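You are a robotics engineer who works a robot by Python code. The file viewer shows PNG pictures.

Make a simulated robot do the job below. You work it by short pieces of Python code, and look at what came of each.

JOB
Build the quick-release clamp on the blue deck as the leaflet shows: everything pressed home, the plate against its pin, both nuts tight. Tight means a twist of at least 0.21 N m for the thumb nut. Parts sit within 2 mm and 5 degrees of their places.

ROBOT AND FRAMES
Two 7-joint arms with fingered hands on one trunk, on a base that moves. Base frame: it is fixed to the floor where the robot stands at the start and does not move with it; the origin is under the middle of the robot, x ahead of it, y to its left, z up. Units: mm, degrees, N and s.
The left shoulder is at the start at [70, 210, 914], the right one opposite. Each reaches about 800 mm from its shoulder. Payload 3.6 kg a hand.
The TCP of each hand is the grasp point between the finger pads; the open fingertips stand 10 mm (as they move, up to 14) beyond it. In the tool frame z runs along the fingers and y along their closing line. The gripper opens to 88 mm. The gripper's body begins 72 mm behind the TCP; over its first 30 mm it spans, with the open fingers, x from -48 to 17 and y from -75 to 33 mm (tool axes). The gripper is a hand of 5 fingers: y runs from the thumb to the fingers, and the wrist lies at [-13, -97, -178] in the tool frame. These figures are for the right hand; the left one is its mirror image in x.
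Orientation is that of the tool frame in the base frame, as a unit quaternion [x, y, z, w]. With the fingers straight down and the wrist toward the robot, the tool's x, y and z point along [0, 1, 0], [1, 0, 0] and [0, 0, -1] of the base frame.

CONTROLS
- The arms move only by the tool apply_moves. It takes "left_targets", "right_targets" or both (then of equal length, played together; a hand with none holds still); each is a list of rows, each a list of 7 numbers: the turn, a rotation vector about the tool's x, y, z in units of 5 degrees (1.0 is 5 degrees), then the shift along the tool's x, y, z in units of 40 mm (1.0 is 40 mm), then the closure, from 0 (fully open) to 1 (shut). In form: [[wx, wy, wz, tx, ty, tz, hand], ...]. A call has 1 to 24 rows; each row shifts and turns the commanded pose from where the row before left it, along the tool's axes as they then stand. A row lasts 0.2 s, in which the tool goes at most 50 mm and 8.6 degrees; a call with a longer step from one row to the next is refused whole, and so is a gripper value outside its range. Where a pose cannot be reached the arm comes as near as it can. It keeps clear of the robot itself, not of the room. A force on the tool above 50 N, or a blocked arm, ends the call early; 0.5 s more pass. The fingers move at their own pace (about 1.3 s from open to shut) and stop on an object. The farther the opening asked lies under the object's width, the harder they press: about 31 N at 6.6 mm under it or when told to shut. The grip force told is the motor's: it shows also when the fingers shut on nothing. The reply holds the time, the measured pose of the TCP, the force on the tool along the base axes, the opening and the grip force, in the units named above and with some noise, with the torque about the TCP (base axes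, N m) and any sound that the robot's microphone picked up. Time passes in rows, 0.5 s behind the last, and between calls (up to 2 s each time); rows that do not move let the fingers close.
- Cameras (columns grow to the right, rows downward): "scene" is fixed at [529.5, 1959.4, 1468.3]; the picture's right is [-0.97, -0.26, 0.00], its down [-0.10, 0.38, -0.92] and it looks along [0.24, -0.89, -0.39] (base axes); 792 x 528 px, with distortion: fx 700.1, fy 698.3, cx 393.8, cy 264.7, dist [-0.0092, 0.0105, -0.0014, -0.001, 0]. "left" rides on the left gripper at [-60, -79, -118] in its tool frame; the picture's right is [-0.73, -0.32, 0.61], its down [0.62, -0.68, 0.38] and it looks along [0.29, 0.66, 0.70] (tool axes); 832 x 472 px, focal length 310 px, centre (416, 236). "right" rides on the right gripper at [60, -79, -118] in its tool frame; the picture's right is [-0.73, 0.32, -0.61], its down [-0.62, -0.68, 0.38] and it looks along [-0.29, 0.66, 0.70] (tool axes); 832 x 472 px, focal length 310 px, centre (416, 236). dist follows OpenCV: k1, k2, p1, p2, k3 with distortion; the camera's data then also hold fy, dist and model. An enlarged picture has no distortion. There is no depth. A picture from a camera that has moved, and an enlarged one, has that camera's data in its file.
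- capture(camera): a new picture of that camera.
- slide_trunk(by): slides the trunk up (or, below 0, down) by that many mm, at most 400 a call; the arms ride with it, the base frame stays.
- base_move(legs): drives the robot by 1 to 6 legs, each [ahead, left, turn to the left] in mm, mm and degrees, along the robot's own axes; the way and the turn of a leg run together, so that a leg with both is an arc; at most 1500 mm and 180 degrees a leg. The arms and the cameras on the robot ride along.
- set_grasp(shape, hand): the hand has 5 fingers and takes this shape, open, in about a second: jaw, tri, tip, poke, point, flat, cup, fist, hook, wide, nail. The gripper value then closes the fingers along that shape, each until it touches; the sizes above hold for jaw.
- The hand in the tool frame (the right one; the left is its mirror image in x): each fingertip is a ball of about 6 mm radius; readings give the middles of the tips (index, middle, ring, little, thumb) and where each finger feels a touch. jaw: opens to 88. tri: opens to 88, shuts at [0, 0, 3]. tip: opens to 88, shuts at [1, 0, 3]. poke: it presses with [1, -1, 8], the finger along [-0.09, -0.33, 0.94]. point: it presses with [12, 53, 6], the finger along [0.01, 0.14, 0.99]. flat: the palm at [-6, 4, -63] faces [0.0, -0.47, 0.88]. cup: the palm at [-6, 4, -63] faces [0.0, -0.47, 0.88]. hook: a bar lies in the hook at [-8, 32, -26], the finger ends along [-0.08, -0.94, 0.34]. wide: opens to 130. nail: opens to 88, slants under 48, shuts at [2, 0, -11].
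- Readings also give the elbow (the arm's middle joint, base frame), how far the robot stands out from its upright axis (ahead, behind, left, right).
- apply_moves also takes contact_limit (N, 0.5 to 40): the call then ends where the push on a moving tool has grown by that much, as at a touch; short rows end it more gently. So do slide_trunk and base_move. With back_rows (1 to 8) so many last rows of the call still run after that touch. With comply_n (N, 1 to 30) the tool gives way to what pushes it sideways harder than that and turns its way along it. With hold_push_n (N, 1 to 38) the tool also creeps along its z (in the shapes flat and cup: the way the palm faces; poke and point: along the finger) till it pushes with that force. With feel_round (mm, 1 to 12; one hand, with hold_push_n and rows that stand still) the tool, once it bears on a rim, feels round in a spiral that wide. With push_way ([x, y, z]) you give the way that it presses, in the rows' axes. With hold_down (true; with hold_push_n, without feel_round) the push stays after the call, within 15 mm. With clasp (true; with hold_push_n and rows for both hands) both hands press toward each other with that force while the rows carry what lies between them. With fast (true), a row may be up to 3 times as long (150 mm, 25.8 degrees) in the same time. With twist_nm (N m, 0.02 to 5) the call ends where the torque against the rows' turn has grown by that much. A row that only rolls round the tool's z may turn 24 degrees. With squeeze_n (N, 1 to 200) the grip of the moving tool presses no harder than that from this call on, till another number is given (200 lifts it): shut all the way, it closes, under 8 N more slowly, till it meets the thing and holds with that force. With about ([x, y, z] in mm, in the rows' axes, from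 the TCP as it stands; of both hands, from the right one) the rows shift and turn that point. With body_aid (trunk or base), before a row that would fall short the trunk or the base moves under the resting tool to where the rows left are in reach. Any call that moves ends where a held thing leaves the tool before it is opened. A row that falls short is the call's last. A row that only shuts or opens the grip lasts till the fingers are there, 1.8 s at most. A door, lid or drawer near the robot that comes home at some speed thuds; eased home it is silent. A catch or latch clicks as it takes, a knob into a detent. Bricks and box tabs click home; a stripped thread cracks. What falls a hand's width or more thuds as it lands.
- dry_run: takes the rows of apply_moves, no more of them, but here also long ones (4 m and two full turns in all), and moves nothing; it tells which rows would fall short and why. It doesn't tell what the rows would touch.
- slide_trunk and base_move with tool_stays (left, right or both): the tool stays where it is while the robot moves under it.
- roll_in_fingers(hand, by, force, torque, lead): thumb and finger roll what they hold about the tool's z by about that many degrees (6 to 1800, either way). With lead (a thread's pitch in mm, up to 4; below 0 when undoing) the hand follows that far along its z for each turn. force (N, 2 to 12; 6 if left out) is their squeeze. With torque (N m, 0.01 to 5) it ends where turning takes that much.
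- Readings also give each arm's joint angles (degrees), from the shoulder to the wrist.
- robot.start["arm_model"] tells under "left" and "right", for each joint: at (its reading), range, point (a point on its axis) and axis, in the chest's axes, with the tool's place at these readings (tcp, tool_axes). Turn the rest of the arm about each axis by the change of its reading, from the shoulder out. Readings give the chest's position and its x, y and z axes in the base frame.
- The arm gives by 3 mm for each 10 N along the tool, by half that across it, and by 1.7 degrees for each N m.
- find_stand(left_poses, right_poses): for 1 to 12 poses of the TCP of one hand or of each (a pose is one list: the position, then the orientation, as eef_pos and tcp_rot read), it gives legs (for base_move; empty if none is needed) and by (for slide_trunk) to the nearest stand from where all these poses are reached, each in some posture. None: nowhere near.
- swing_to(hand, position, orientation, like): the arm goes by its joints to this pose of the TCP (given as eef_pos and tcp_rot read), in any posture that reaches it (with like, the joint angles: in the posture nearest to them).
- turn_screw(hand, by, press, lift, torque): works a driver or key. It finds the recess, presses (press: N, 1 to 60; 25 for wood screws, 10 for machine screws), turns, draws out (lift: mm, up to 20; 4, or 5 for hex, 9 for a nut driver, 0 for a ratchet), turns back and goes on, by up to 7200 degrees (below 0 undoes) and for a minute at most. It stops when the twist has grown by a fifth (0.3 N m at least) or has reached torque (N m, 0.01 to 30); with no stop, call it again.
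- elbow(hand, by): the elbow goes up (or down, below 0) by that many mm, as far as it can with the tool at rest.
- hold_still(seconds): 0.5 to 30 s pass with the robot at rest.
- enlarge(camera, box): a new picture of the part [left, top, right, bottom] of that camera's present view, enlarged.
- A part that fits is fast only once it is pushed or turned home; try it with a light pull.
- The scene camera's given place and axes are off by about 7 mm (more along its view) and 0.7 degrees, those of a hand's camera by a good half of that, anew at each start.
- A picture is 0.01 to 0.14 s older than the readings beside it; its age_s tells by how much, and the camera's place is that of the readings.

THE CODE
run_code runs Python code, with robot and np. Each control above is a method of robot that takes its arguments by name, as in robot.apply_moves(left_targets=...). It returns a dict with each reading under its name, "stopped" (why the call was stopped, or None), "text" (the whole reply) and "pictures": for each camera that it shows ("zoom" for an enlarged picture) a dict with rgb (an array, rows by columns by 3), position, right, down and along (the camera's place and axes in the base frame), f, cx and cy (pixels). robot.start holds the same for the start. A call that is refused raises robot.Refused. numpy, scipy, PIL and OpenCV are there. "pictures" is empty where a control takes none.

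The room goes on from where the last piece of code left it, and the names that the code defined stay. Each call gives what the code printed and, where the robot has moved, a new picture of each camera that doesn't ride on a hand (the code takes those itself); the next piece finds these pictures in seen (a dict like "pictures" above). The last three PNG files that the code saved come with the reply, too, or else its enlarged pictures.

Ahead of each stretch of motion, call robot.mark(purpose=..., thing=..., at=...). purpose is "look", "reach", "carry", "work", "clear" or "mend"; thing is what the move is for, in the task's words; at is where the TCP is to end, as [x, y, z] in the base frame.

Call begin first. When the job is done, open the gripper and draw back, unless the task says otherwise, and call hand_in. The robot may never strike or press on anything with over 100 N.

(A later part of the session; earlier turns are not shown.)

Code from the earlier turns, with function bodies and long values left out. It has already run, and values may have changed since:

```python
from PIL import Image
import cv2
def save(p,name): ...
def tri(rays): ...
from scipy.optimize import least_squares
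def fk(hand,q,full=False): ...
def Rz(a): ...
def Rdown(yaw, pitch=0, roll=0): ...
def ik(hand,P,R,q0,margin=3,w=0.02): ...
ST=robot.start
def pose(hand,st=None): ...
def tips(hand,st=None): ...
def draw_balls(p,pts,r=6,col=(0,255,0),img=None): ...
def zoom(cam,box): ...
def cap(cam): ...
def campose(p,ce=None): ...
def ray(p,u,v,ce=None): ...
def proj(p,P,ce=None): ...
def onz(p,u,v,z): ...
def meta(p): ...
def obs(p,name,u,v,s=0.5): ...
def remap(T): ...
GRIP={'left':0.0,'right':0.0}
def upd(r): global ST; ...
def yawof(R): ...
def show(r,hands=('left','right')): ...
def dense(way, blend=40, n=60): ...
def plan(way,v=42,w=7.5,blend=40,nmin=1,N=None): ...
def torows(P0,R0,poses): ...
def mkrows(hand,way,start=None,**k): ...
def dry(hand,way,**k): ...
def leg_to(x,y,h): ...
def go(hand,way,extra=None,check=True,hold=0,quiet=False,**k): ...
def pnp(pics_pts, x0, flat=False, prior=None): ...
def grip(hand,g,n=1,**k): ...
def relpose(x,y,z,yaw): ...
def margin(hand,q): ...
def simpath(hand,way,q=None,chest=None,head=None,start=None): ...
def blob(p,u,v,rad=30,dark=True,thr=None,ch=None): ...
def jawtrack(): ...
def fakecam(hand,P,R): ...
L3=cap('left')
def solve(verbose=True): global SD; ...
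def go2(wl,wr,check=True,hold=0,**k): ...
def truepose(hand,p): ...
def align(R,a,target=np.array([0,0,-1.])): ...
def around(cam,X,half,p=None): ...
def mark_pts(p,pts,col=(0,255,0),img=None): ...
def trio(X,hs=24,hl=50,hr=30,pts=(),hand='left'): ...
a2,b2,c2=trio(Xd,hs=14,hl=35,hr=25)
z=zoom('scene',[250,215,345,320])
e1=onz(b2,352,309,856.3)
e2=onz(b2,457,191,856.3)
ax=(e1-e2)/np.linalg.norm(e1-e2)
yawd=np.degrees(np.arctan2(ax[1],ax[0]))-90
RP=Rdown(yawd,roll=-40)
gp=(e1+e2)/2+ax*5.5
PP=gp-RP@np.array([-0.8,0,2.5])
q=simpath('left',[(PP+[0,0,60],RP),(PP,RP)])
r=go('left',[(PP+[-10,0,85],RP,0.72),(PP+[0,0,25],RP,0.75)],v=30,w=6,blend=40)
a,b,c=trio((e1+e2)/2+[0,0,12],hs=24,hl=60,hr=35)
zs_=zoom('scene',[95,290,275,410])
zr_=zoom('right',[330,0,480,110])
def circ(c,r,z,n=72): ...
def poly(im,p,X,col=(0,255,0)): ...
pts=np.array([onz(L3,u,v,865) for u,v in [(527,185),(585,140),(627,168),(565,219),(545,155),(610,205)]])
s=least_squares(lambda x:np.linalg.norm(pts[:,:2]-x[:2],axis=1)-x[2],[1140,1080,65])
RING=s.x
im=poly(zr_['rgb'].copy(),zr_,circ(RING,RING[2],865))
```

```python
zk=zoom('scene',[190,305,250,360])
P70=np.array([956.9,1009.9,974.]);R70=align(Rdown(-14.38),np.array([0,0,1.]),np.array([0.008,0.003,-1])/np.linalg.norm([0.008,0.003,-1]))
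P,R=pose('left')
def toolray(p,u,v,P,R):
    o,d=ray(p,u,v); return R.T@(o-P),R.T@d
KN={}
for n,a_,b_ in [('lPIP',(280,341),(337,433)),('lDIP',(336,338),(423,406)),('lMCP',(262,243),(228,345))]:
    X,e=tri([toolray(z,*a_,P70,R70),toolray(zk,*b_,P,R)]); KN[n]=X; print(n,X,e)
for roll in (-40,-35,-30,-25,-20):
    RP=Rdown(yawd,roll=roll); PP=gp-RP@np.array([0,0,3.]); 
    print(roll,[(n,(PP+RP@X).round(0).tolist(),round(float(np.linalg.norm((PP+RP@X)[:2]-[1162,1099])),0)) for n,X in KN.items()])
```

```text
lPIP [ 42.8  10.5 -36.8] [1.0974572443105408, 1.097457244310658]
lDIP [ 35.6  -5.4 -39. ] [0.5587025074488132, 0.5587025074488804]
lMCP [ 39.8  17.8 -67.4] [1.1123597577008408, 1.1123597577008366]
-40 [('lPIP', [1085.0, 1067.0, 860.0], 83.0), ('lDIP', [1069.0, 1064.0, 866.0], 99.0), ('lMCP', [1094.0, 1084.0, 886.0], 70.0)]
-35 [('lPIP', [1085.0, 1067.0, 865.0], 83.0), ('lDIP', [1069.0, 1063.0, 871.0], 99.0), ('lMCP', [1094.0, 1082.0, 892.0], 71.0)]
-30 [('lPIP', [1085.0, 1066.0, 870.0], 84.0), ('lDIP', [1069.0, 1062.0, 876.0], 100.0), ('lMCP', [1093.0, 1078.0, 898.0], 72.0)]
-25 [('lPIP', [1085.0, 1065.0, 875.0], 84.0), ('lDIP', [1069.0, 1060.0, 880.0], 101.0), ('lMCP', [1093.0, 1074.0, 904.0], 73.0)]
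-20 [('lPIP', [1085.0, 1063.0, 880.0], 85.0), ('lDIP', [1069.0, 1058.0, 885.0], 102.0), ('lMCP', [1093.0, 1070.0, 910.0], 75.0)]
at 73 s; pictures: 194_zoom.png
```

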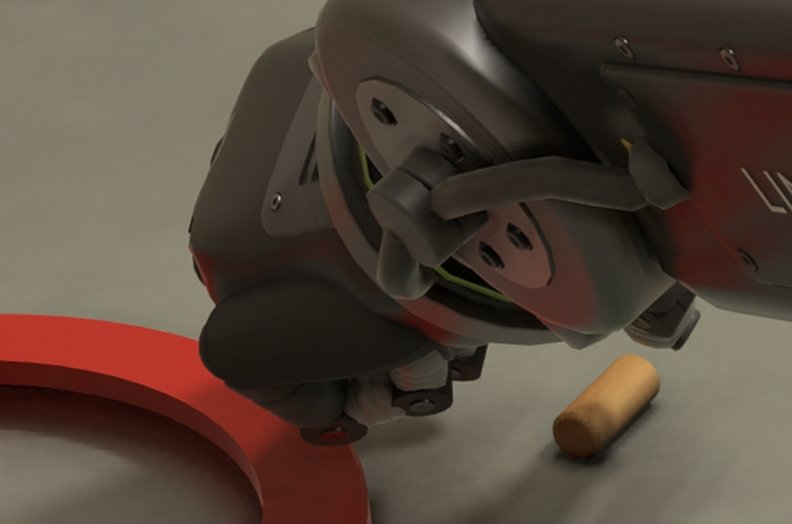

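```python
print('end seen',onz(b,484,255,856.3),'was',e2)
q=np.array(ST['left_joint angles'])
for yw in (-75,-80,-90):
    simpath('left',[((1000,980,960),Rdown((yw+yawd)/2,roll=15)),((931,918,945),Rdown(yw,roll=64)),((931,918,930),Rdown(yw,roll=64))],q)
tr_=[tri([ray(c,375,133),ray(a,468,222)]),ray(c,504,194)]
print(tr_[0],tips('left')[4])
```

```text
end seen [1070.7  993.1  856.3] was [1070.2  992.7  856.3]
[1000  980  960] yaw -39 [93, 26, -106, 93, 57, -51, 38] err 0.0 0.0 min margin 30
[931 918 945] yaw -75 [87, 20, -119, 115, -5, -67, 37] err 0.0 0.0 min margin 14
[931 918 930] yaw -75 [85, 19, -120, 114, -7, -67, 38] err 0.0 0.0 min margin 14
[1000  980  960] yaw -42 [93, 26, -106, 93, 58, -49, 35] err 0.0 0.0 min margin 32
[931 918 945] yaw -80 [84, 24, -116, 116, -8, -60, 32] err 0.0 0.0 min margin 21
[931 918 930] yaw -80 [82, 24, -117, 114, -10, -60, 33] err 0.0 0.0 min margin 21
[1000  980  960] yaw -47 [94, 27, -107, 93, 61, -45, 28] err 0.0 0.0 min margin 36
[931 918 945] yaw -90 [76, 32, -108, 116, -9, -44, 20] err 0.0 0.0 min margin 28
[931 918 930] yaw -90 [74, 32, -108, 114, -12, -44, 20] err 0.0 0.0 min margin 30
(array([1053.4, 1012.2,  881.6]), [0.0013399267231182157, 0.0013399267231049927]) [1053.7 1013.   881.3]
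at 73 s; pictures: none, as the robot has not moved
```

```python
RP=Rdown(yawd,roll=-26); PP=gp+[0.3,0.3,0]-RP@np.array([0,-0.4,3.])
r=go('left',[(PP+[0,0,16],RP,0.78),(PP+[0,0,2],RP,0.78)],v=9,w=5,blend=6)
dn=(RP.T@np.array([0,0,-1.])).tolist()
r=upd(robot.apply_moves(left_targets=[[0,0,0,0,0,0,0.78]]*4,hold_push_n=2,push_way=dn)); show(r,('left',))
a,b,c=trio((e1+e2)/2+[0,0,5],hs=24,hl=45,hr=22)
Image.fromarray(draw_balls(a,tips('left'))).save('a.png');Image.fromarray(draw_balls(b,tips('left'))).save('b.png');Image.fromarray(draw_balls(c,tips('left'))).save('c.png')
print(tips('left'))
```

```text
t 74.3 stopped: None
  left [1071.2 1010.6  862. ] yaw -3.72 z [-0.027, -0.436, -0.899] F [0.2, -0.9, 0.3] T [0.05, -0.02, -0.02] gap 18.8 gf 0.1 q [85, 23, -117, 65, 86, -18, 55]
    left joints allow a turn about the tool's z of : [0.0, -80.0]
t 75.6 stopped: None
  left [1070.1 1010.4  859.3] yaw -3.74 z [-0.028, -0.438, -0.899] F [-0.2, 0.4, 4.6] T [-0.03, 0.04, -0.05] gap 18.9 gf 0.1 q [84, 23, -117, 64, 86, -18, 54]
    left_mean force : [0.11, 0.38, 1.54]
    left_touch : [[3.5, 17.2, 9.9], None, None, None, [3.6, -18.1, 9.8]]
    right_mean force : [-0.14, -0.05, -0.25]
    left joints allow a turn about the tool's z of : [0.0, -80.0]
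[[1086.5 1007.5  855.4]
 [1068.4 1034.3  890.9]
 [1066.2 1048.9  891.4]
 [1066.5 1060.1  893.1]
 [1054.3 1010.4  856.5]]
at 76 s; pictures: scene, a.png, b.png, c.png
```

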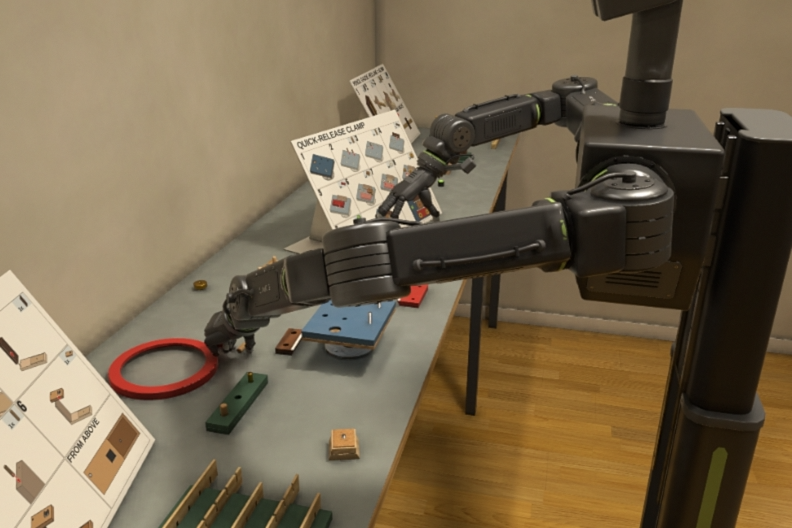

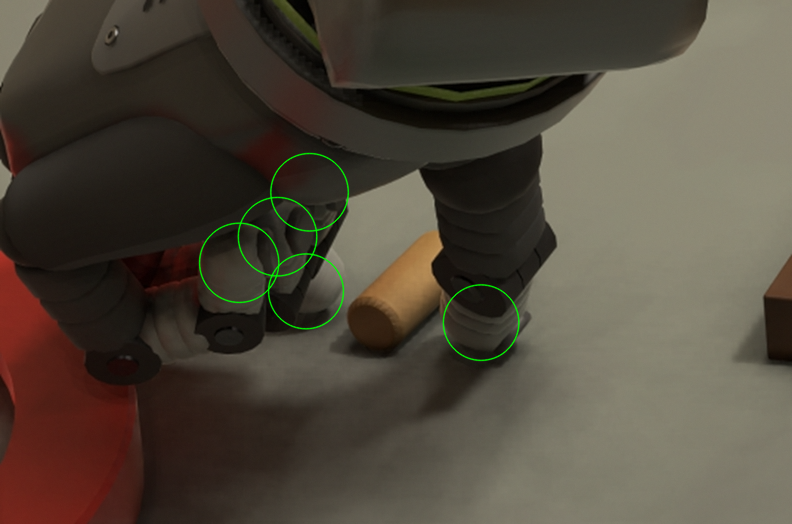

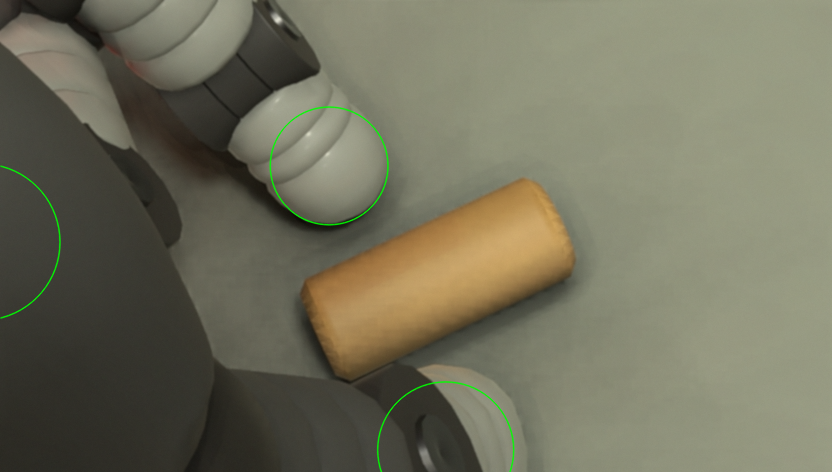

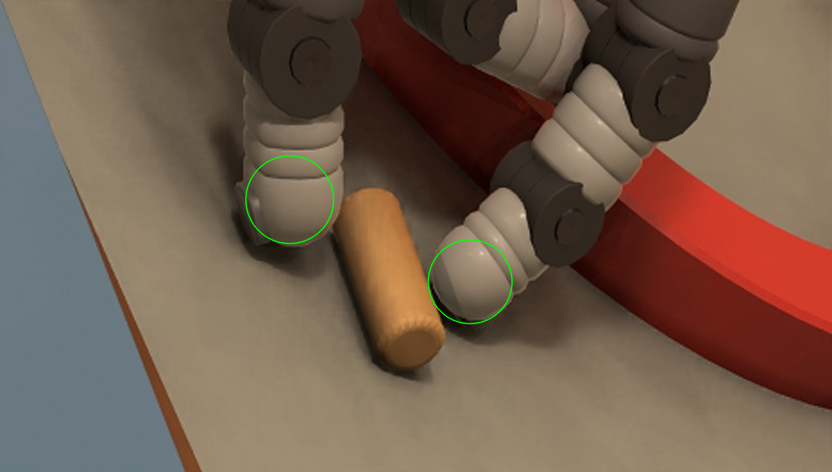

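```python
r=upd(robot.apply_moves(left_targets=[[0,0,0,0,0,0,1.0]]*3,hold_push_n=2,push_way=dn,squeeze_n=5)); GRIP['left']=1.0; show(r,('left',)); print(r['left_fingertips'])
BOXL=[370,215,510,305]
zA=zoom('left',BOXL)
if r['left_finger_gap']>4 and r['left_grasp_force']>2:
    P,R=pose('left'); r=go('left',[(P+[0,0,22],R)],v=8); print(r['left_fingertips'])
zB=zoom('left',BOXL); Image.fromarray(np.vstack([zA['rgb'],zB['rgb']])).save('b.png')
c=around('right',pose('left')[0],22); save(c,'c.png')
```

```text
t 76.9 stopped: None
  left [1071.8 1013.   861.4] yaw -3.74 z [-0.028, -0.438, -0.899] F [0.5, -0.6, 2.9] T [-0.01, 0.02, 0.02] gap 1.5 gf 5.2 q [84, 23, -117, 64, 86, -18, 54]
    left_mean force : [0.36, 0.19, 3.2]
    left_touch : [[-1.3, 2.9, 5.5], None, None, None, [1.8, -6.5, 4.9]]
    right_mean force : [-0.05, 0.04, 0.05]
    left joints allow a turn about the tool's z of : [0.0, -80.0]
[[-0.8, 5.3, 4.2], [6.5, -2.7, -43.0], [21.2, -5.8, -49.0], [30.9, -7.1, -54.0], [-0.4, -11.1, 2.7]]
at 77 s; pictures: scene, b.png, c.png
```

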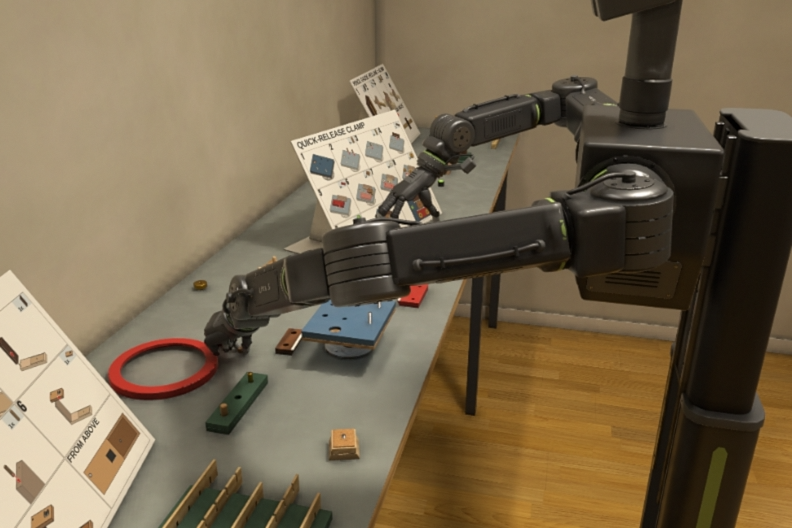

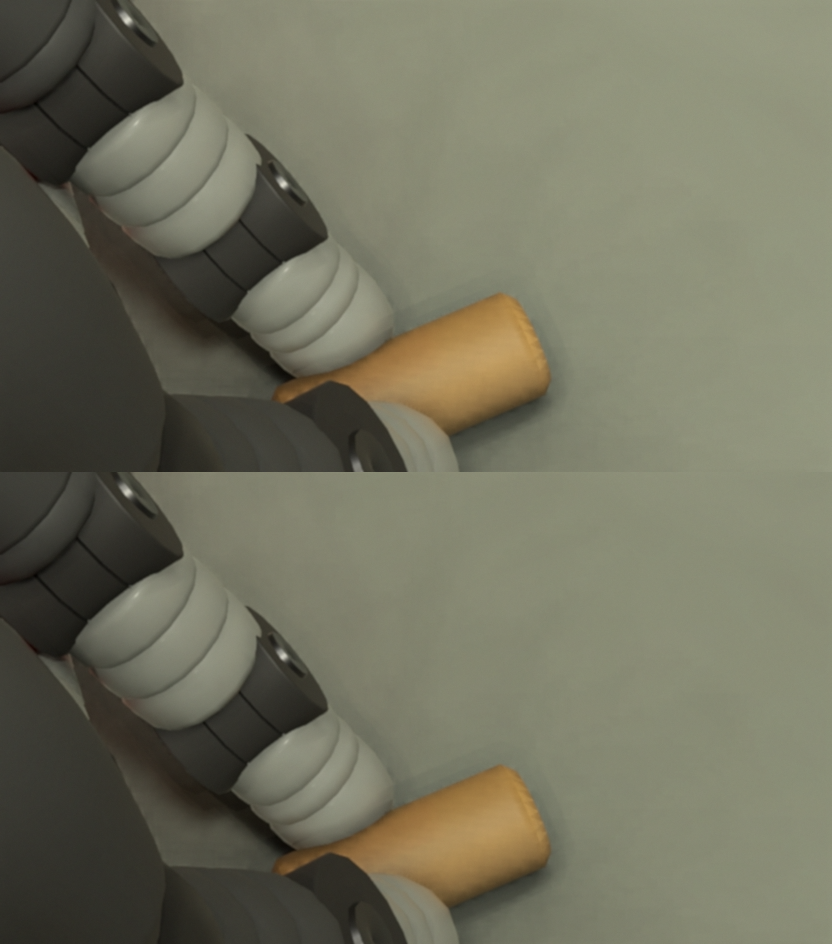

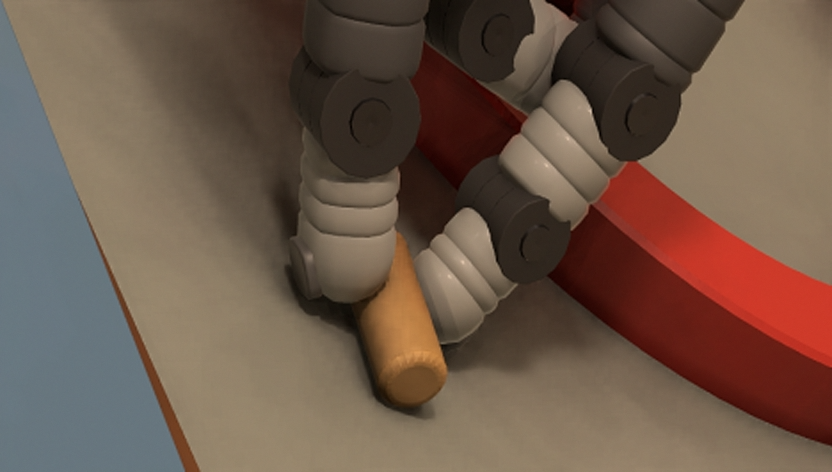

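```python
P,R=pose('left'); r=go('left',[(P+[0,0,9],R)],v=5,squeeze_n=3,check=False); print(r['left_fingertips'])
BOXL=[390,240,510,320]
zA=zoom('left',BOXL); c=around('right',pose('left')[0],22)
r=upd(robot.hold_still(seconds=2)); show(r,('left',)); print(r['left_fingertips'])
zB=zoom('left',BOXL); Image.fromarray(np.vstack([zA['rgb'],zB['rgb']])).save('b.png')
c2=around('right',pose('left')[0],22); Image.fromarray(np.vstack([c['rgb'],c2['rgb']])).save('c.png')
a=around('scene',pose('left')[0],20); save(a,'a.png')
```

```text
t 78.3 stopped: None
  left [1069.7 1010.9  868.8] yaw -3.76 z [-0.029, -0.436, -0.899] F [-0.6, 0.9, 0.2] T [-0.01, -0.01, 0.01] gap 1.5 gf 2.9 q [85, 24, -117, 66, 85, -18, 55]
    left joints allow a turn about the tool's z of : [0.0, -80.0]
[[-1.1, 2.0, 3.0], [7.0, -3.5, -44.8], [21.2, -5.2, -50.1], [31.5, -5.8, -55.4], [-1.1, -6.8, 2.1]]
t 80.6 stopped: None
  left [1069.7 1011.   868.8] yaw -3.76 z [-0.029, -0.436, -0.899] F [0.2, 0.3, 0.4] T [-0.03, -0.01, 0.0] gap 0.9 gf 3.0 q [85, 24, -117, 66, 85, -18, 55]
    left_mean force : [0.03, 0.0, -0.01]
    right_mean force : [-0.05, 0.12, -0.11]
[[-2.3, 2.0, 2.7], [7.0, -3.5, -44.8], [21.2, -5.2, -50.1], [31.5, -5.8, -55.4], [-1.0, -8.5, 1.4]]
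at 81 s; pictures: scene, b.png, c.png, a.png
```

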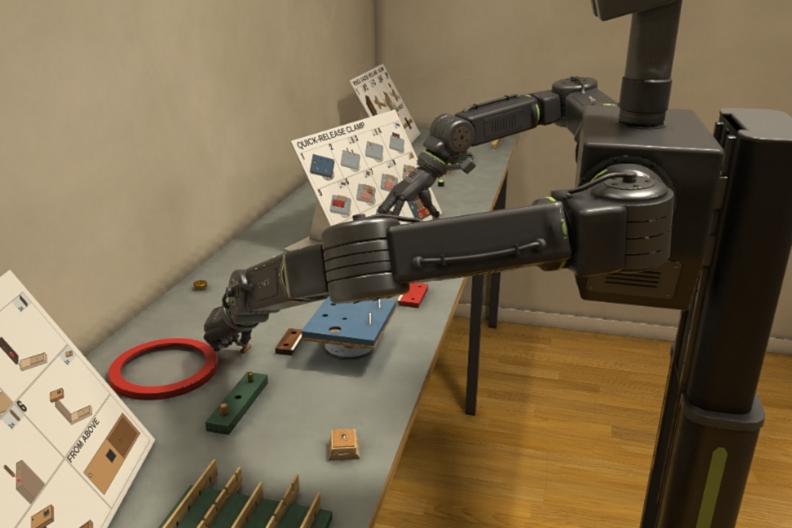

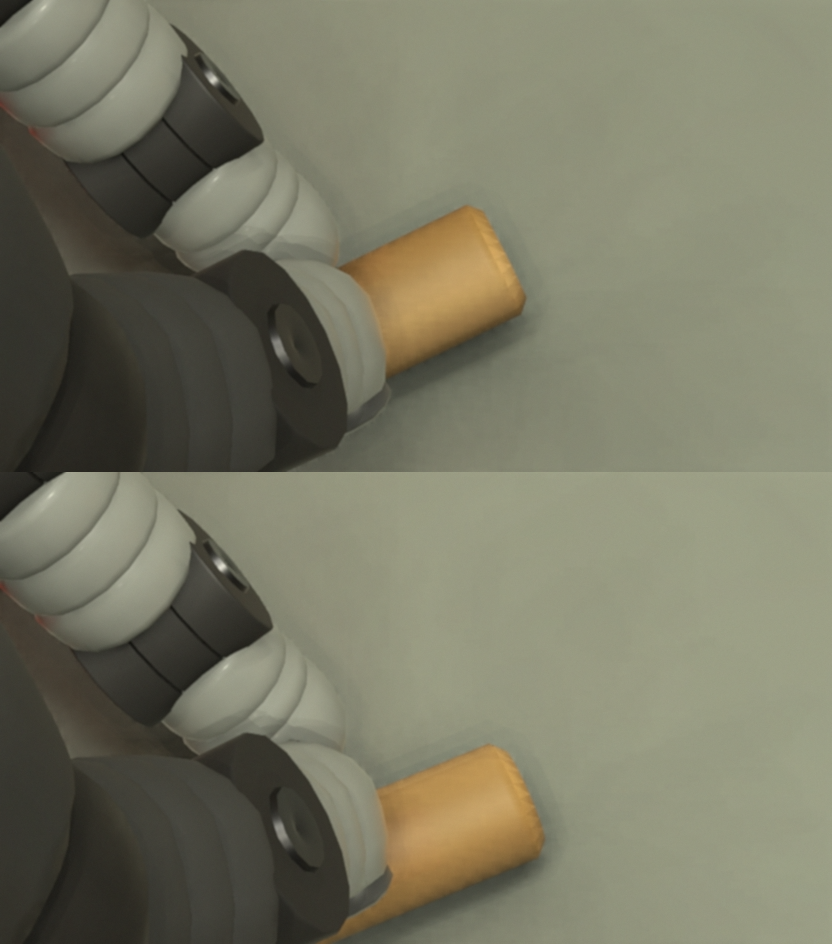

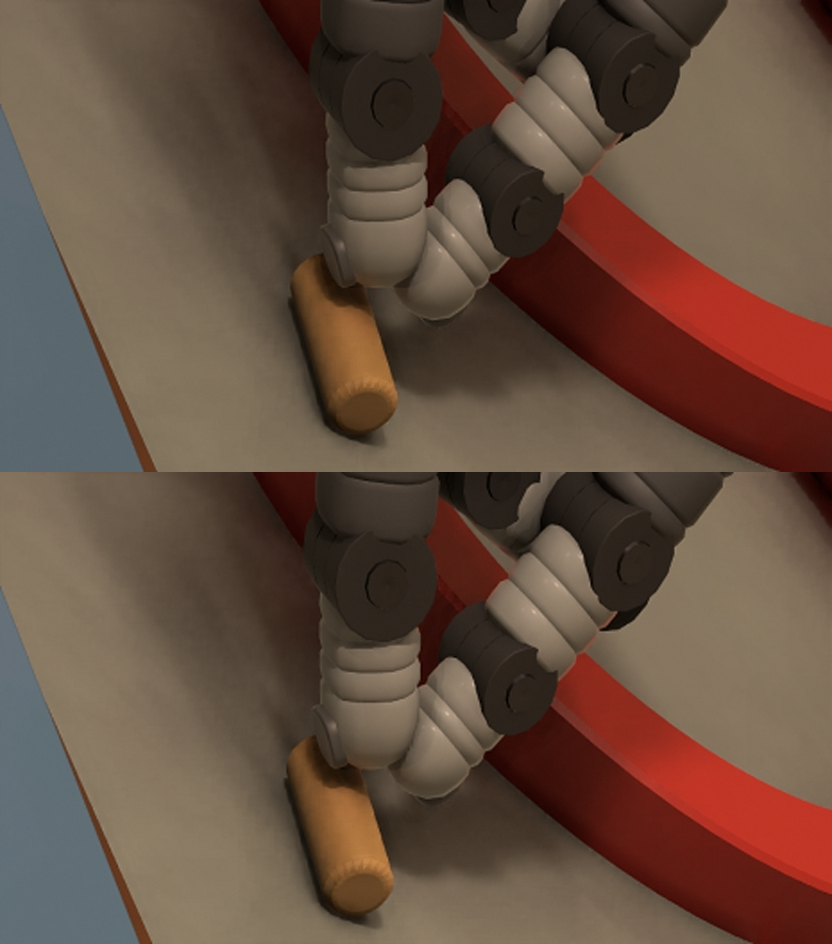

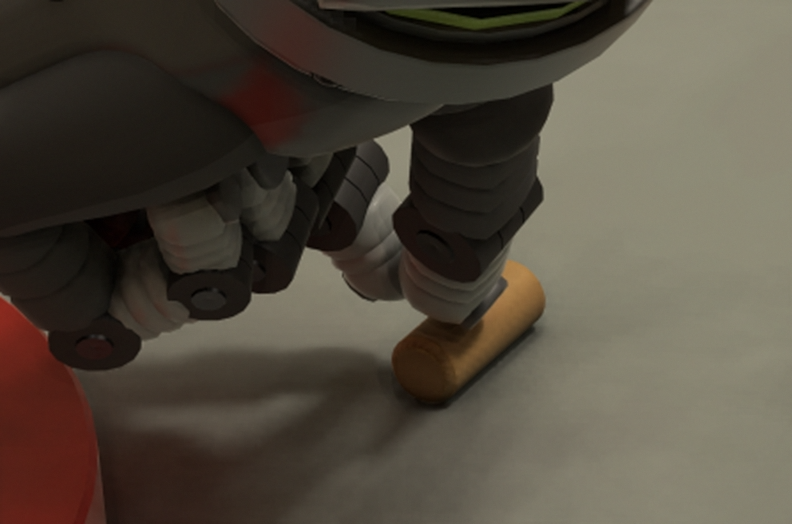

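```python
f1=onz(a,423,371,856.3); f2=onz(c2,361,887-472,856.3); print(f1,f2)
P,R=pose('left'); RN=Rdown(-4)
r=go('left',[((1064,1008,890),RN,0.8)],v=12,w=6)
r=upd(robot.set_grasp(shape='nail',hand='left')); GRIP['left']=0; print(r['left_fingertips'],r['left_finger_gap'])
r=grip('left',0.76)
c=around('right',np.array([1064,1008,885]),40); Image.fromarray(draw_balls(c,tips('left'))).save('c.png')
a=around('scene',np.array([1064,1008,880]),30); Image.fromarray(draw_balls(a,tips('left'))).save('a.png')
b=zoom('left',[350,190,560,340]); Image.fromarray(draw_balls(b,tips('left'))).save('b.png')
```

```text
[1064.3 1015.8  856.3] [1061.1  990.5  856.3]
t 82.4 stopped: None
  left [1065.1 1006.5  890.7] yaw -3.81 z [0.004, 0.001, -1.0] F [0.3, 0.3, 1.4] T [0.03, 0.01, 0.01] gap 15.5 gf 0.1 q [94, 15, -123, 70, 65, -41, 72]
    left joints allow a turn about the tool's z of : [20.0, -70.0]
[[0.1, 49.0, 2.2], [7.4, -3.3, -40.1], [21.8, -6.1, -46.7], [31.3, -7.1, -52.0], [0.2, -49.3, 2.2]] 82.5
t 85.3 stopped: None
  left [1065.1 1006.3  890.5] yaw -3.81 z [0.004, -0.002, -1.0] F [0.0, -0.8, -0.2] T [0.01, -0.01, 0.02] gap 21.4 gf 0.1 q [94, 15, -123, 70, 65, -41, 72]
    left_mean force : [-0.05, 0.04, 0.1]
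    right_mean force : [0.0, -0.15, 0.14]
    left joints allow a turn about the tool's z of : [20.0, -70.0]
  tips [[-1.8, 17.2, -11.1], [7.3, -2.7, -39.7], [21.8, -6.1, -46.7], [31.3, -7.1, -52.0], [-1.6, -17.5, -11.9]]
at 85 s; pictures: scene, c.png, a.png, b.png
```

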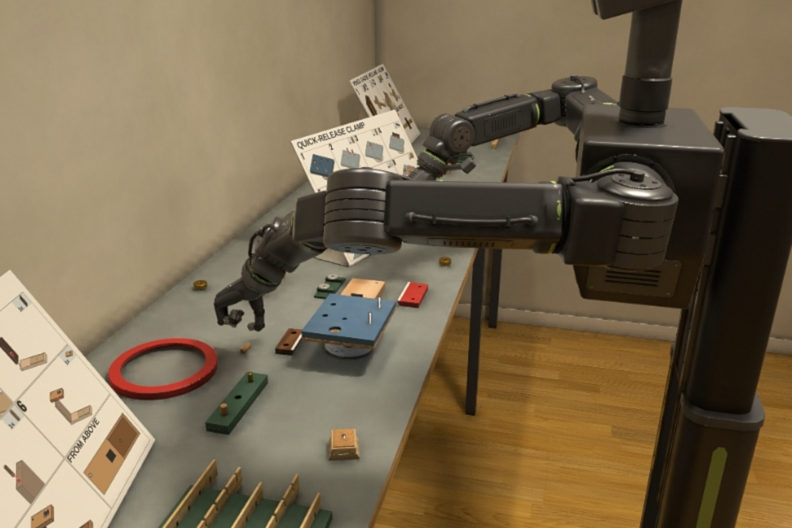

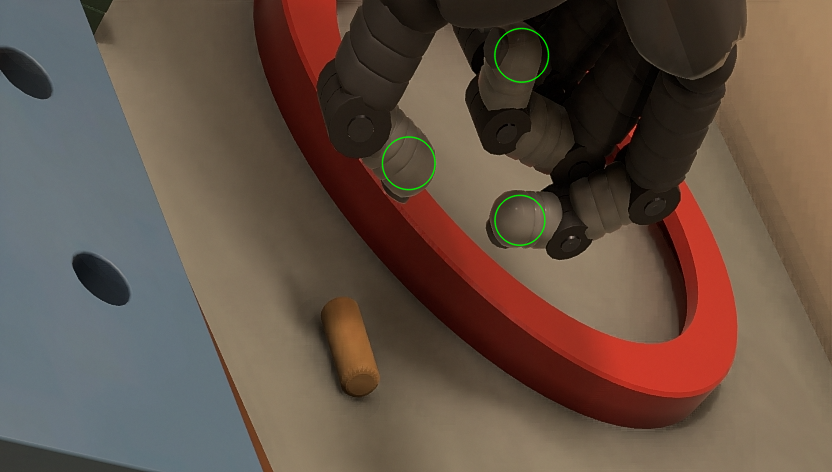

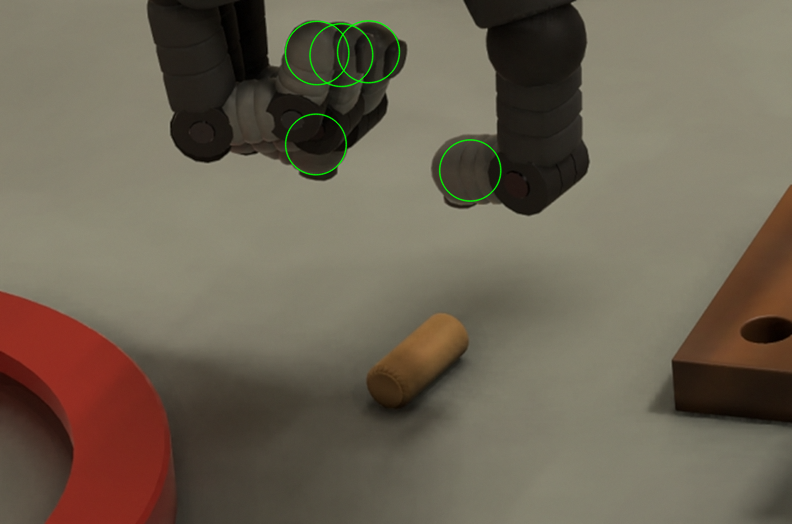

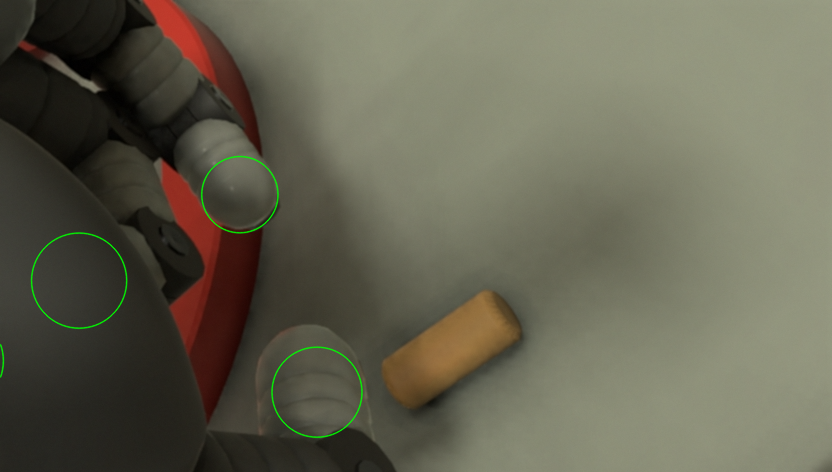

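```python
g1=onz(b,396,383,856.3); g2=onz(b,505,312,856.3); print(g1,g2,np.linalg.norm(g1-g2))
ax=(g1-g2)/np.linalg.norm(g1-g2); yawd=np.degrees(np.arctan2(ax[1],ax[0]))-90; print(yawd)
RN=Rdown(yawd); gp=(g1+g2)/2+ax*6.3; gp[2]=858.8
PN=gp-RN@np.array([-1.7,0,-11.5]); print(PN)
robot.mark(purpose='mend',thing='fallen dowel',at=PN.round(1).tolist())
r=go('left',[(PN+[0,0,20],RN,0.76),(PN+[0,0,1.5],RN,0.76)],v=12,blend=10)
r=upd(robot.apply_moves(left_targets=[[0,0,0,0,0,0,0.76]]*4,hold_push_n=3)); show(r,('left',))
c=around('right',gp,25); b=zoom('left',[350,190,560,340]); a=around('scene',gp,22)
Image.fromarray(draw_balls(a,tips('left'))).save('a.png');Image.fromarray(draw_balls(b,tips('left'))).save('b.png');Image.fromarray(draw_balls(c,tips('left'))).save('c.png'); print(tips('left'))
```

```text
[1066.8 1013.8  856.3] [1063.9  990.7  856.3] 23.243780231429078
-7.061689145765257
[1066.3 1010.2  847.3]
t 86.9 stopped: None
  left [1065.7 1011.8  849.6] yaw -6.81 z [-0.001, 0.001, -1.0] F [0.3, 0.4, 0.5] T [-0.01, -0.01, -0.02] gap 21.4 gf 0.0 q [88, 14, -123, 65, 63, -36, 68]
    left joints allow a turn about the tool's z of : [10.0, -60.0]
t 88.0 stopped: None
  left [1066.4 1011.4  845.7] yaw -6.81 z [-0.001, 0.001, -1.0] F [1.1, 0.2, 1.0] T [0.02, -0.01, 0.02] gap 21.6 gf 0.1 q [88, 14, -123, 65, 62, -36, 68]
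    left_mean force : [0.32, 0.28, 0.16]
    left_touch : [[-5.4, 13.3, -5.2], None, None, None, None]
    right_mean force : [-0.08, -0.19, 0.34]
    left joints allow a turn about the tool's z of : [10.0, -60.0]
[[1082.3 1007.7  857.3]
 [1064.6 1018.9  885.4]
 [1063.  1033.7  892.4]
 [1063.1 1043.2  897.8]
 [1048.8 1011.9  857.6]]
at 88 s; pictures: scene, a.png, b.png, c.png
```

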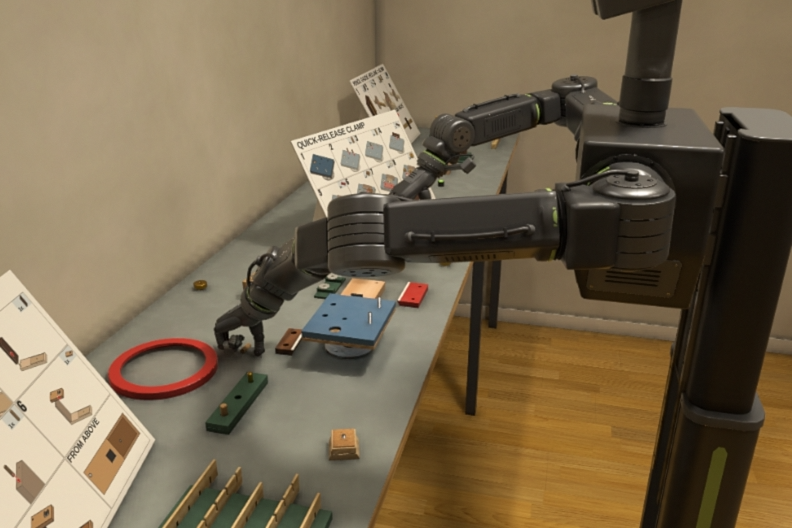

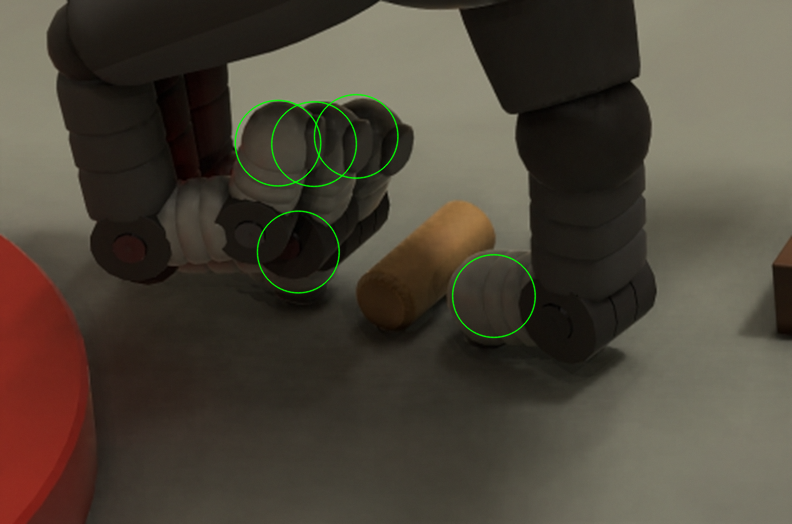

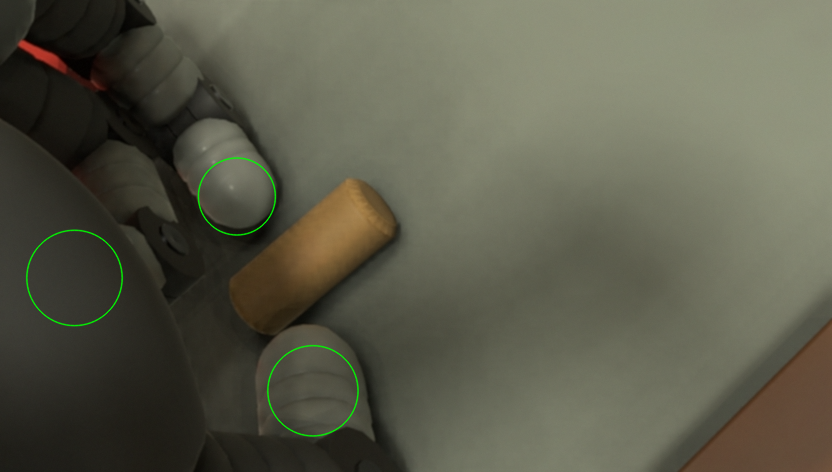

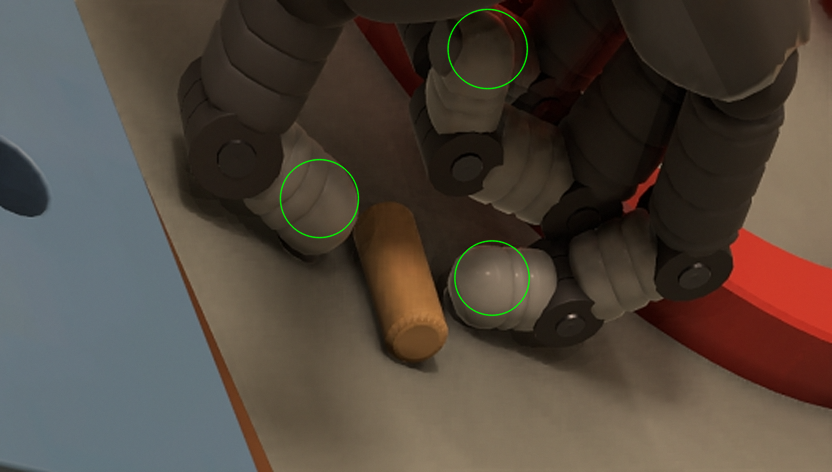

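```python
r=upd(robot.apply_moves(left_targets=[[0,0,0,-0.8/40,0,0,0.76],[0,0,0,0,0,0,0.76],[0,0,0,0,0,0,1.0],[0,0,0,0,0,0,1.0]],hold_push_n=3,squeeze_n=5)); GRIP['left']=1.0; show(r,('left',)); print(r['left_fingertips'])
BOXL=[365,225,485,305]
zA=zoom('left',BOXL); c=around('right',gp,22)
r=upd(robot.apply_moves(left_targets=[[0,0,0,0,0,-4/40,1.0],[0,0,0,0,0,-8/40,1.0]])); show(r,('left',)); print(r['left_fingertips'])
zB=zoom('left',BOXL); Image.fromarray(np.vstack([zA['rgb'],zB['rgb']])).save('b.png')
c2=around('right',gp+[0,0,10],22); Image.fromarray(np.vstack([c['rgb'],c2['rgb']])).save('c.png')
a=around('scene',gp+[0,0,10],20); save(a,'a.png')
```

```text
t 89.8 stopped: None
  left [1067.3 1010.9  844.3] yaw -6.81 z [0.0, 0.0, -1.0] F [1.4, 0.2, 2.7] T [-0.03, -0.01, -0.02] gap 7.4 gf 5.3 q [88, 14, -123, 65, 62, -36, 68]
    left_mean force : [0.93, 0.33, 2.81]
    left_touch : [[-3.6, 6.3, -8.8], None, None, None, [-1.4, -6.0, -11.0]]
    right_mean force : [0.1, 0.0, -0.08]
    left joints allow a turn about the tool's z of : [10.0, -60.0]
[[-3.3, 7.7, -11.0], [7.2, -2.6, -43.0], [20.5, -5.6, -49.7], [30.3, -8.0, -55.6], [-1.7, -11.0, -12.6]]
t 90.7 stopped: None
  left [1065.4 1011.4  856.1] yaw -6.81 z [0.0, 0.003, -1.0] F [-0.7, -0.3, -0.1] T [0.01, -0.01, 0.0] gap 6.7 gf 4.2 q [89, 14, -122, 67, 63, -37, 68]
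    left_touch : [[-2.5, 3.4, -10.6], None, None, None, [-1.9, -6.4, -11.6]]
    left joints allow a turn about the tool's z of : [20.0, -70.0]
[[-3.3, 7.7, -11.0], [7.2, -1.7, -48.0], [21.1, -5.2, -53.3], [31.0, -5.7, -57.9], [-1.7, -11.0, -12.6]]
at 91 s; pictures: scene, b.png, c.png, a.png
```

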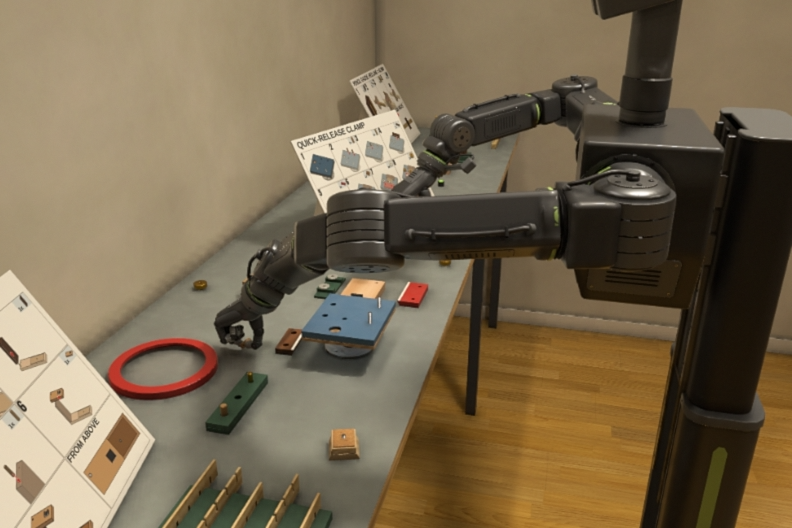

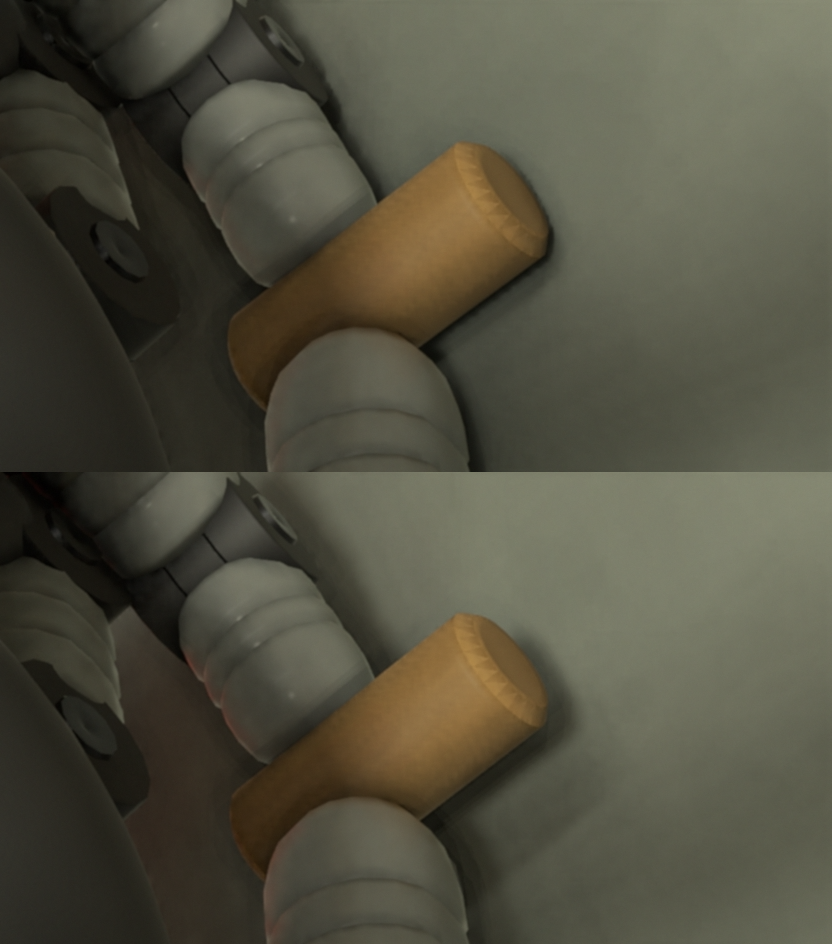

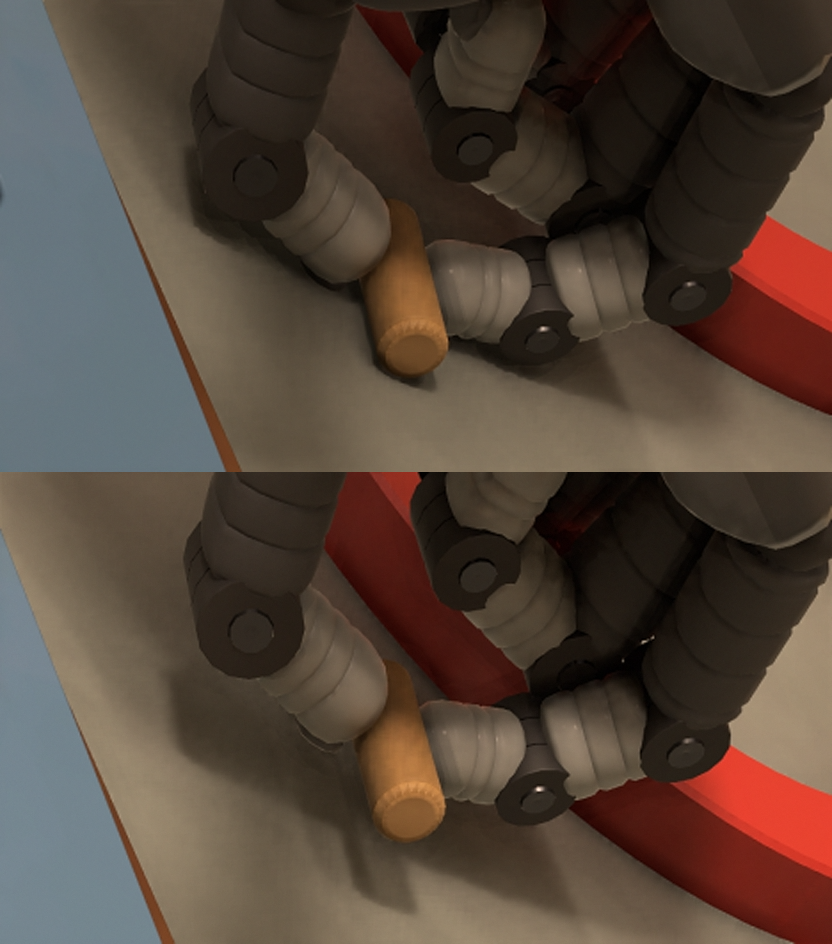

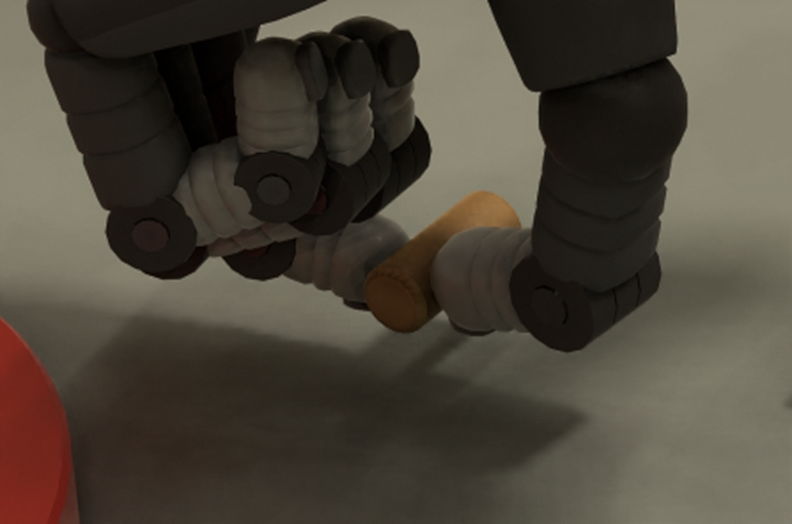

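```python
for n,u,v in []: pass
P,R=pose('left')
fe=tri([ray(zB,503,197),ray(c2,410,345)]); ge=tri([ray(zB,250,362),ray(a,395,303)]); print(fe,ge,np.linalg.norm(fe[0]-ge[0]))
fe_t=R.T@(fe[0]-P); ge_t=R.T@(ge[0]-P); print(fe_t,ge_t)
ax_t=(ge_t-fe_t)/np.linalg.norm(ge_t-fe_t); print(ax_t.round(3))
for yl,rl,X in [(0,-45,(1050,950,905)),(-10,-45,(1050,950,905)),(0,-40,(1040,940,905)),(10,-45,(1040,930,905))]:
    RLh=Rdown(yl,roll=rl); RRh=Rdown(yl,roll=90+rl)
    print(yl,rl,(RLh@[1,0,0]).round(2),RRh[:,2].round(2))
    simpath('left',[(np.array(X)-RLh@fe_t,RLh)])
    simpath('right',[((950,800,980),Rdown(20,roll=20)),(np.array(X)-RRh[:,2]*25,RRh),(np.array(X),RRh),((931.7,918,940),Rdown(20))])
```

```text
(array([1062.3,  993.1,  864.7]), [0.32106398125504765, 0.32106398125514446]) (array([1064.9, 1015.1,  867.1]), [1.206283956601205, 1.2062839566013273]) 22.31104421483182
[-18.5  -0.9  -8.7] [  3.7  -1.  -11. ]
[ 1.  -0.  -0.1]
0 -45 [ 0.   0.7 -0.7] [ 0.   0.7 -0.7]
[1050.9  957.   885.8] yaw 0 [79, 25, -110, 71, 73, -8, 75] err 0.0 0.0 min margin 37
[950 800 980] yaw 20 [99, 55, -112, 107, 81, -34, 46] err 0.0 0.0 min margin 35
[1050.   932.3  922.7] yaw 0 [73, 31, -93, 79, 59, -22, 81] err 0.0 0.0 min margin 54
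[1050  950  905] yaw 0 [71, 28, -92, 76, 56, -21, 83] err 0.0 0.0 min margin 51
[931.7 918.  940. ] yaw 20 [91, 30, -105, 108, 49, -61, 75] err 0.0 0.0 min margin 20
-10 -45 [ 0.1  0.7 -0.7] [ 0.1  0.7 -0.7]
[1052.1  956.7  885.8] yaw -10 [64, 24, -80, 62, 102, -27, 19] err 0.0 0.0 min margin 47
[950 800 980] yaw 20 [99, 55, -112, 107, 81, -34, 46] err 0.0 0.0 min margin 35
[1046.9  932.6  922.7] yaw -10 [66, 32, -83, 86, 35, -34, 102] err 0.0 0.0 min margin 47
[1050  950  905] yaw -10 [64, 28, -83, 82, 33, -33, 103] err 0.0 0.0 min margin 48
[931.7 918.  940. ] yaw 20 [84, 31, -98, 108, 47, -65, 70] err 0.0 0.0 min margin 16
0 -40 [ 0.   0.8 -0.6] [ 0.   0.8 -0.6]
[1040.9  948.6  886.4] yaw 0 [77, 26, -104, 75, 58, -18, 84] err 0.0 0.0 min margin 43
[950 800 980] yaw 20 [99, 55, -112, 107, 81, -34, 46] err 0.0 0.0 min margin 35
[1040.   920.8  921.1] yaw 0 [69, 35, -90, 82, 61, -18, 79] err 0.0 0.0 min margin 57
[1040  940  905] yaw 0 [66, 31, -88, 79, 56, -18, 81] err 0.0 0.0 min margin 54
[931.7 918.  940. ] yaw 20 [88, 31, -102, 108, 48, -63, 73] err 0.0 0.0 min margin 18
10 -45 [-0.1  0.7 -0.7] [-0.1  0.7 -0.7]
[1039.7  937.   885.8] yaw 10 [65, 27, -88, 80, 33, -28, 104] err 0.0 0.0 min margin 50
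[950 800 980] yaw 20 [99, 55, -112, 107, 81, -34, 46] err 0.0 0.0 min margin 35
[1043.1  912.6  922.7] yaw 10 [75, 33, -95, 75, 101, -20, 35] err 0.0 0.0 min margin 52
[1040  930  905] yaw 10 [74, 30, -97, 73, 99, -17, 38] err 0.0 0.0 min margin 50
[931.7 918.  940. ] yaw 20 [89, 31, -103, 108, 48, -62, 73] err 0.0 0.0 min margin 19
at 91 s; pictures: none, as the robot has not moved
```

```python
XH=np.array([1042,942,900.]); RLh=Rdown(0,roll=-40); RRh=Rdown(0,roll=50)
fe_t=np.array([-19.3,-1.2,-9.8])
PLh=XH-RLh@fe_t
PRh=XH-RRh@np.array([0,1.0,-2.5])
robot.mark(purpose='mend',thing='fallen dowel',at=PRh.round(1).tolist())
r=upd(robot.set_grasp(shape='tri',hand='right')); GRIP['right']=0
r=go2([(PLh,RLh)],[((985,830,980),Rdown(15,roll=30),0.7),(PRh-RRh[:,2]*20,RRh,0.76)],blend=60,v=36,squeeze_n=3)
print(r['left_fingertips'],r['right_fingertips'])
Xm=XH-RRh[:,2]*8
a=around('scene',Xm,30); b=around('left',Xm,75); c=around('right',Xm,75)
for p,n in ((a,'a.png'),(b,'b.png'),(c,'c.png')): Image.fromarray(draw_balls(p,tips('right')[[0,1,4]],col=(0,255,255),img=draw_balls(p,tips('left')[[0,4]]))).save(n)
```

```text
t 95.2 stopped: None
  left [1043.2  949.6  881. ] yaw -0.08 z [-0.0, -0.643, -0.766] F [-0.3, -0.5, 0.6] T [0.01, 0.01, 0.01] gap 4.6 gf 3.1 q [77, 26, -105, 75, 57, -17, 86]
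  right [1041.3  929.   911.8] yaw -0.04 z [-0.001, 0.767, -0.641] F [-0.8, 0.3, -0.1] T [-0.02, -0.01, 0.0] gap 21.3 gf 0.1 q [72, 33, -96, 81, 55, -15, 88]
    left_touch : [[-3.4, 3.5, -9.5], None, None, None, [-2.3, -6.1, -9.8]]
    left joints allow a turn about the tool's z of : [70.0, -90.0]
    right joints allow a turn about the tool's z of : [100.0, -80.0]
[[-2.9, 7.3, -9.6], [7.3, -1.8, -45.0], [20.7, -4.7, -50.9], [29.6, -5.8, -55.8], [-1.7, -11.0, -12.6]] [[7.1, 15.9, 3.4], [-7.3, 15.9, 2.6], [-20.7, -6.0, -46.3], [-30.0, -6.5, -52.0], [0.8, -17.1, 2.0]]
at 95 s; pictures: scene, a.png, b.png, c.png
```

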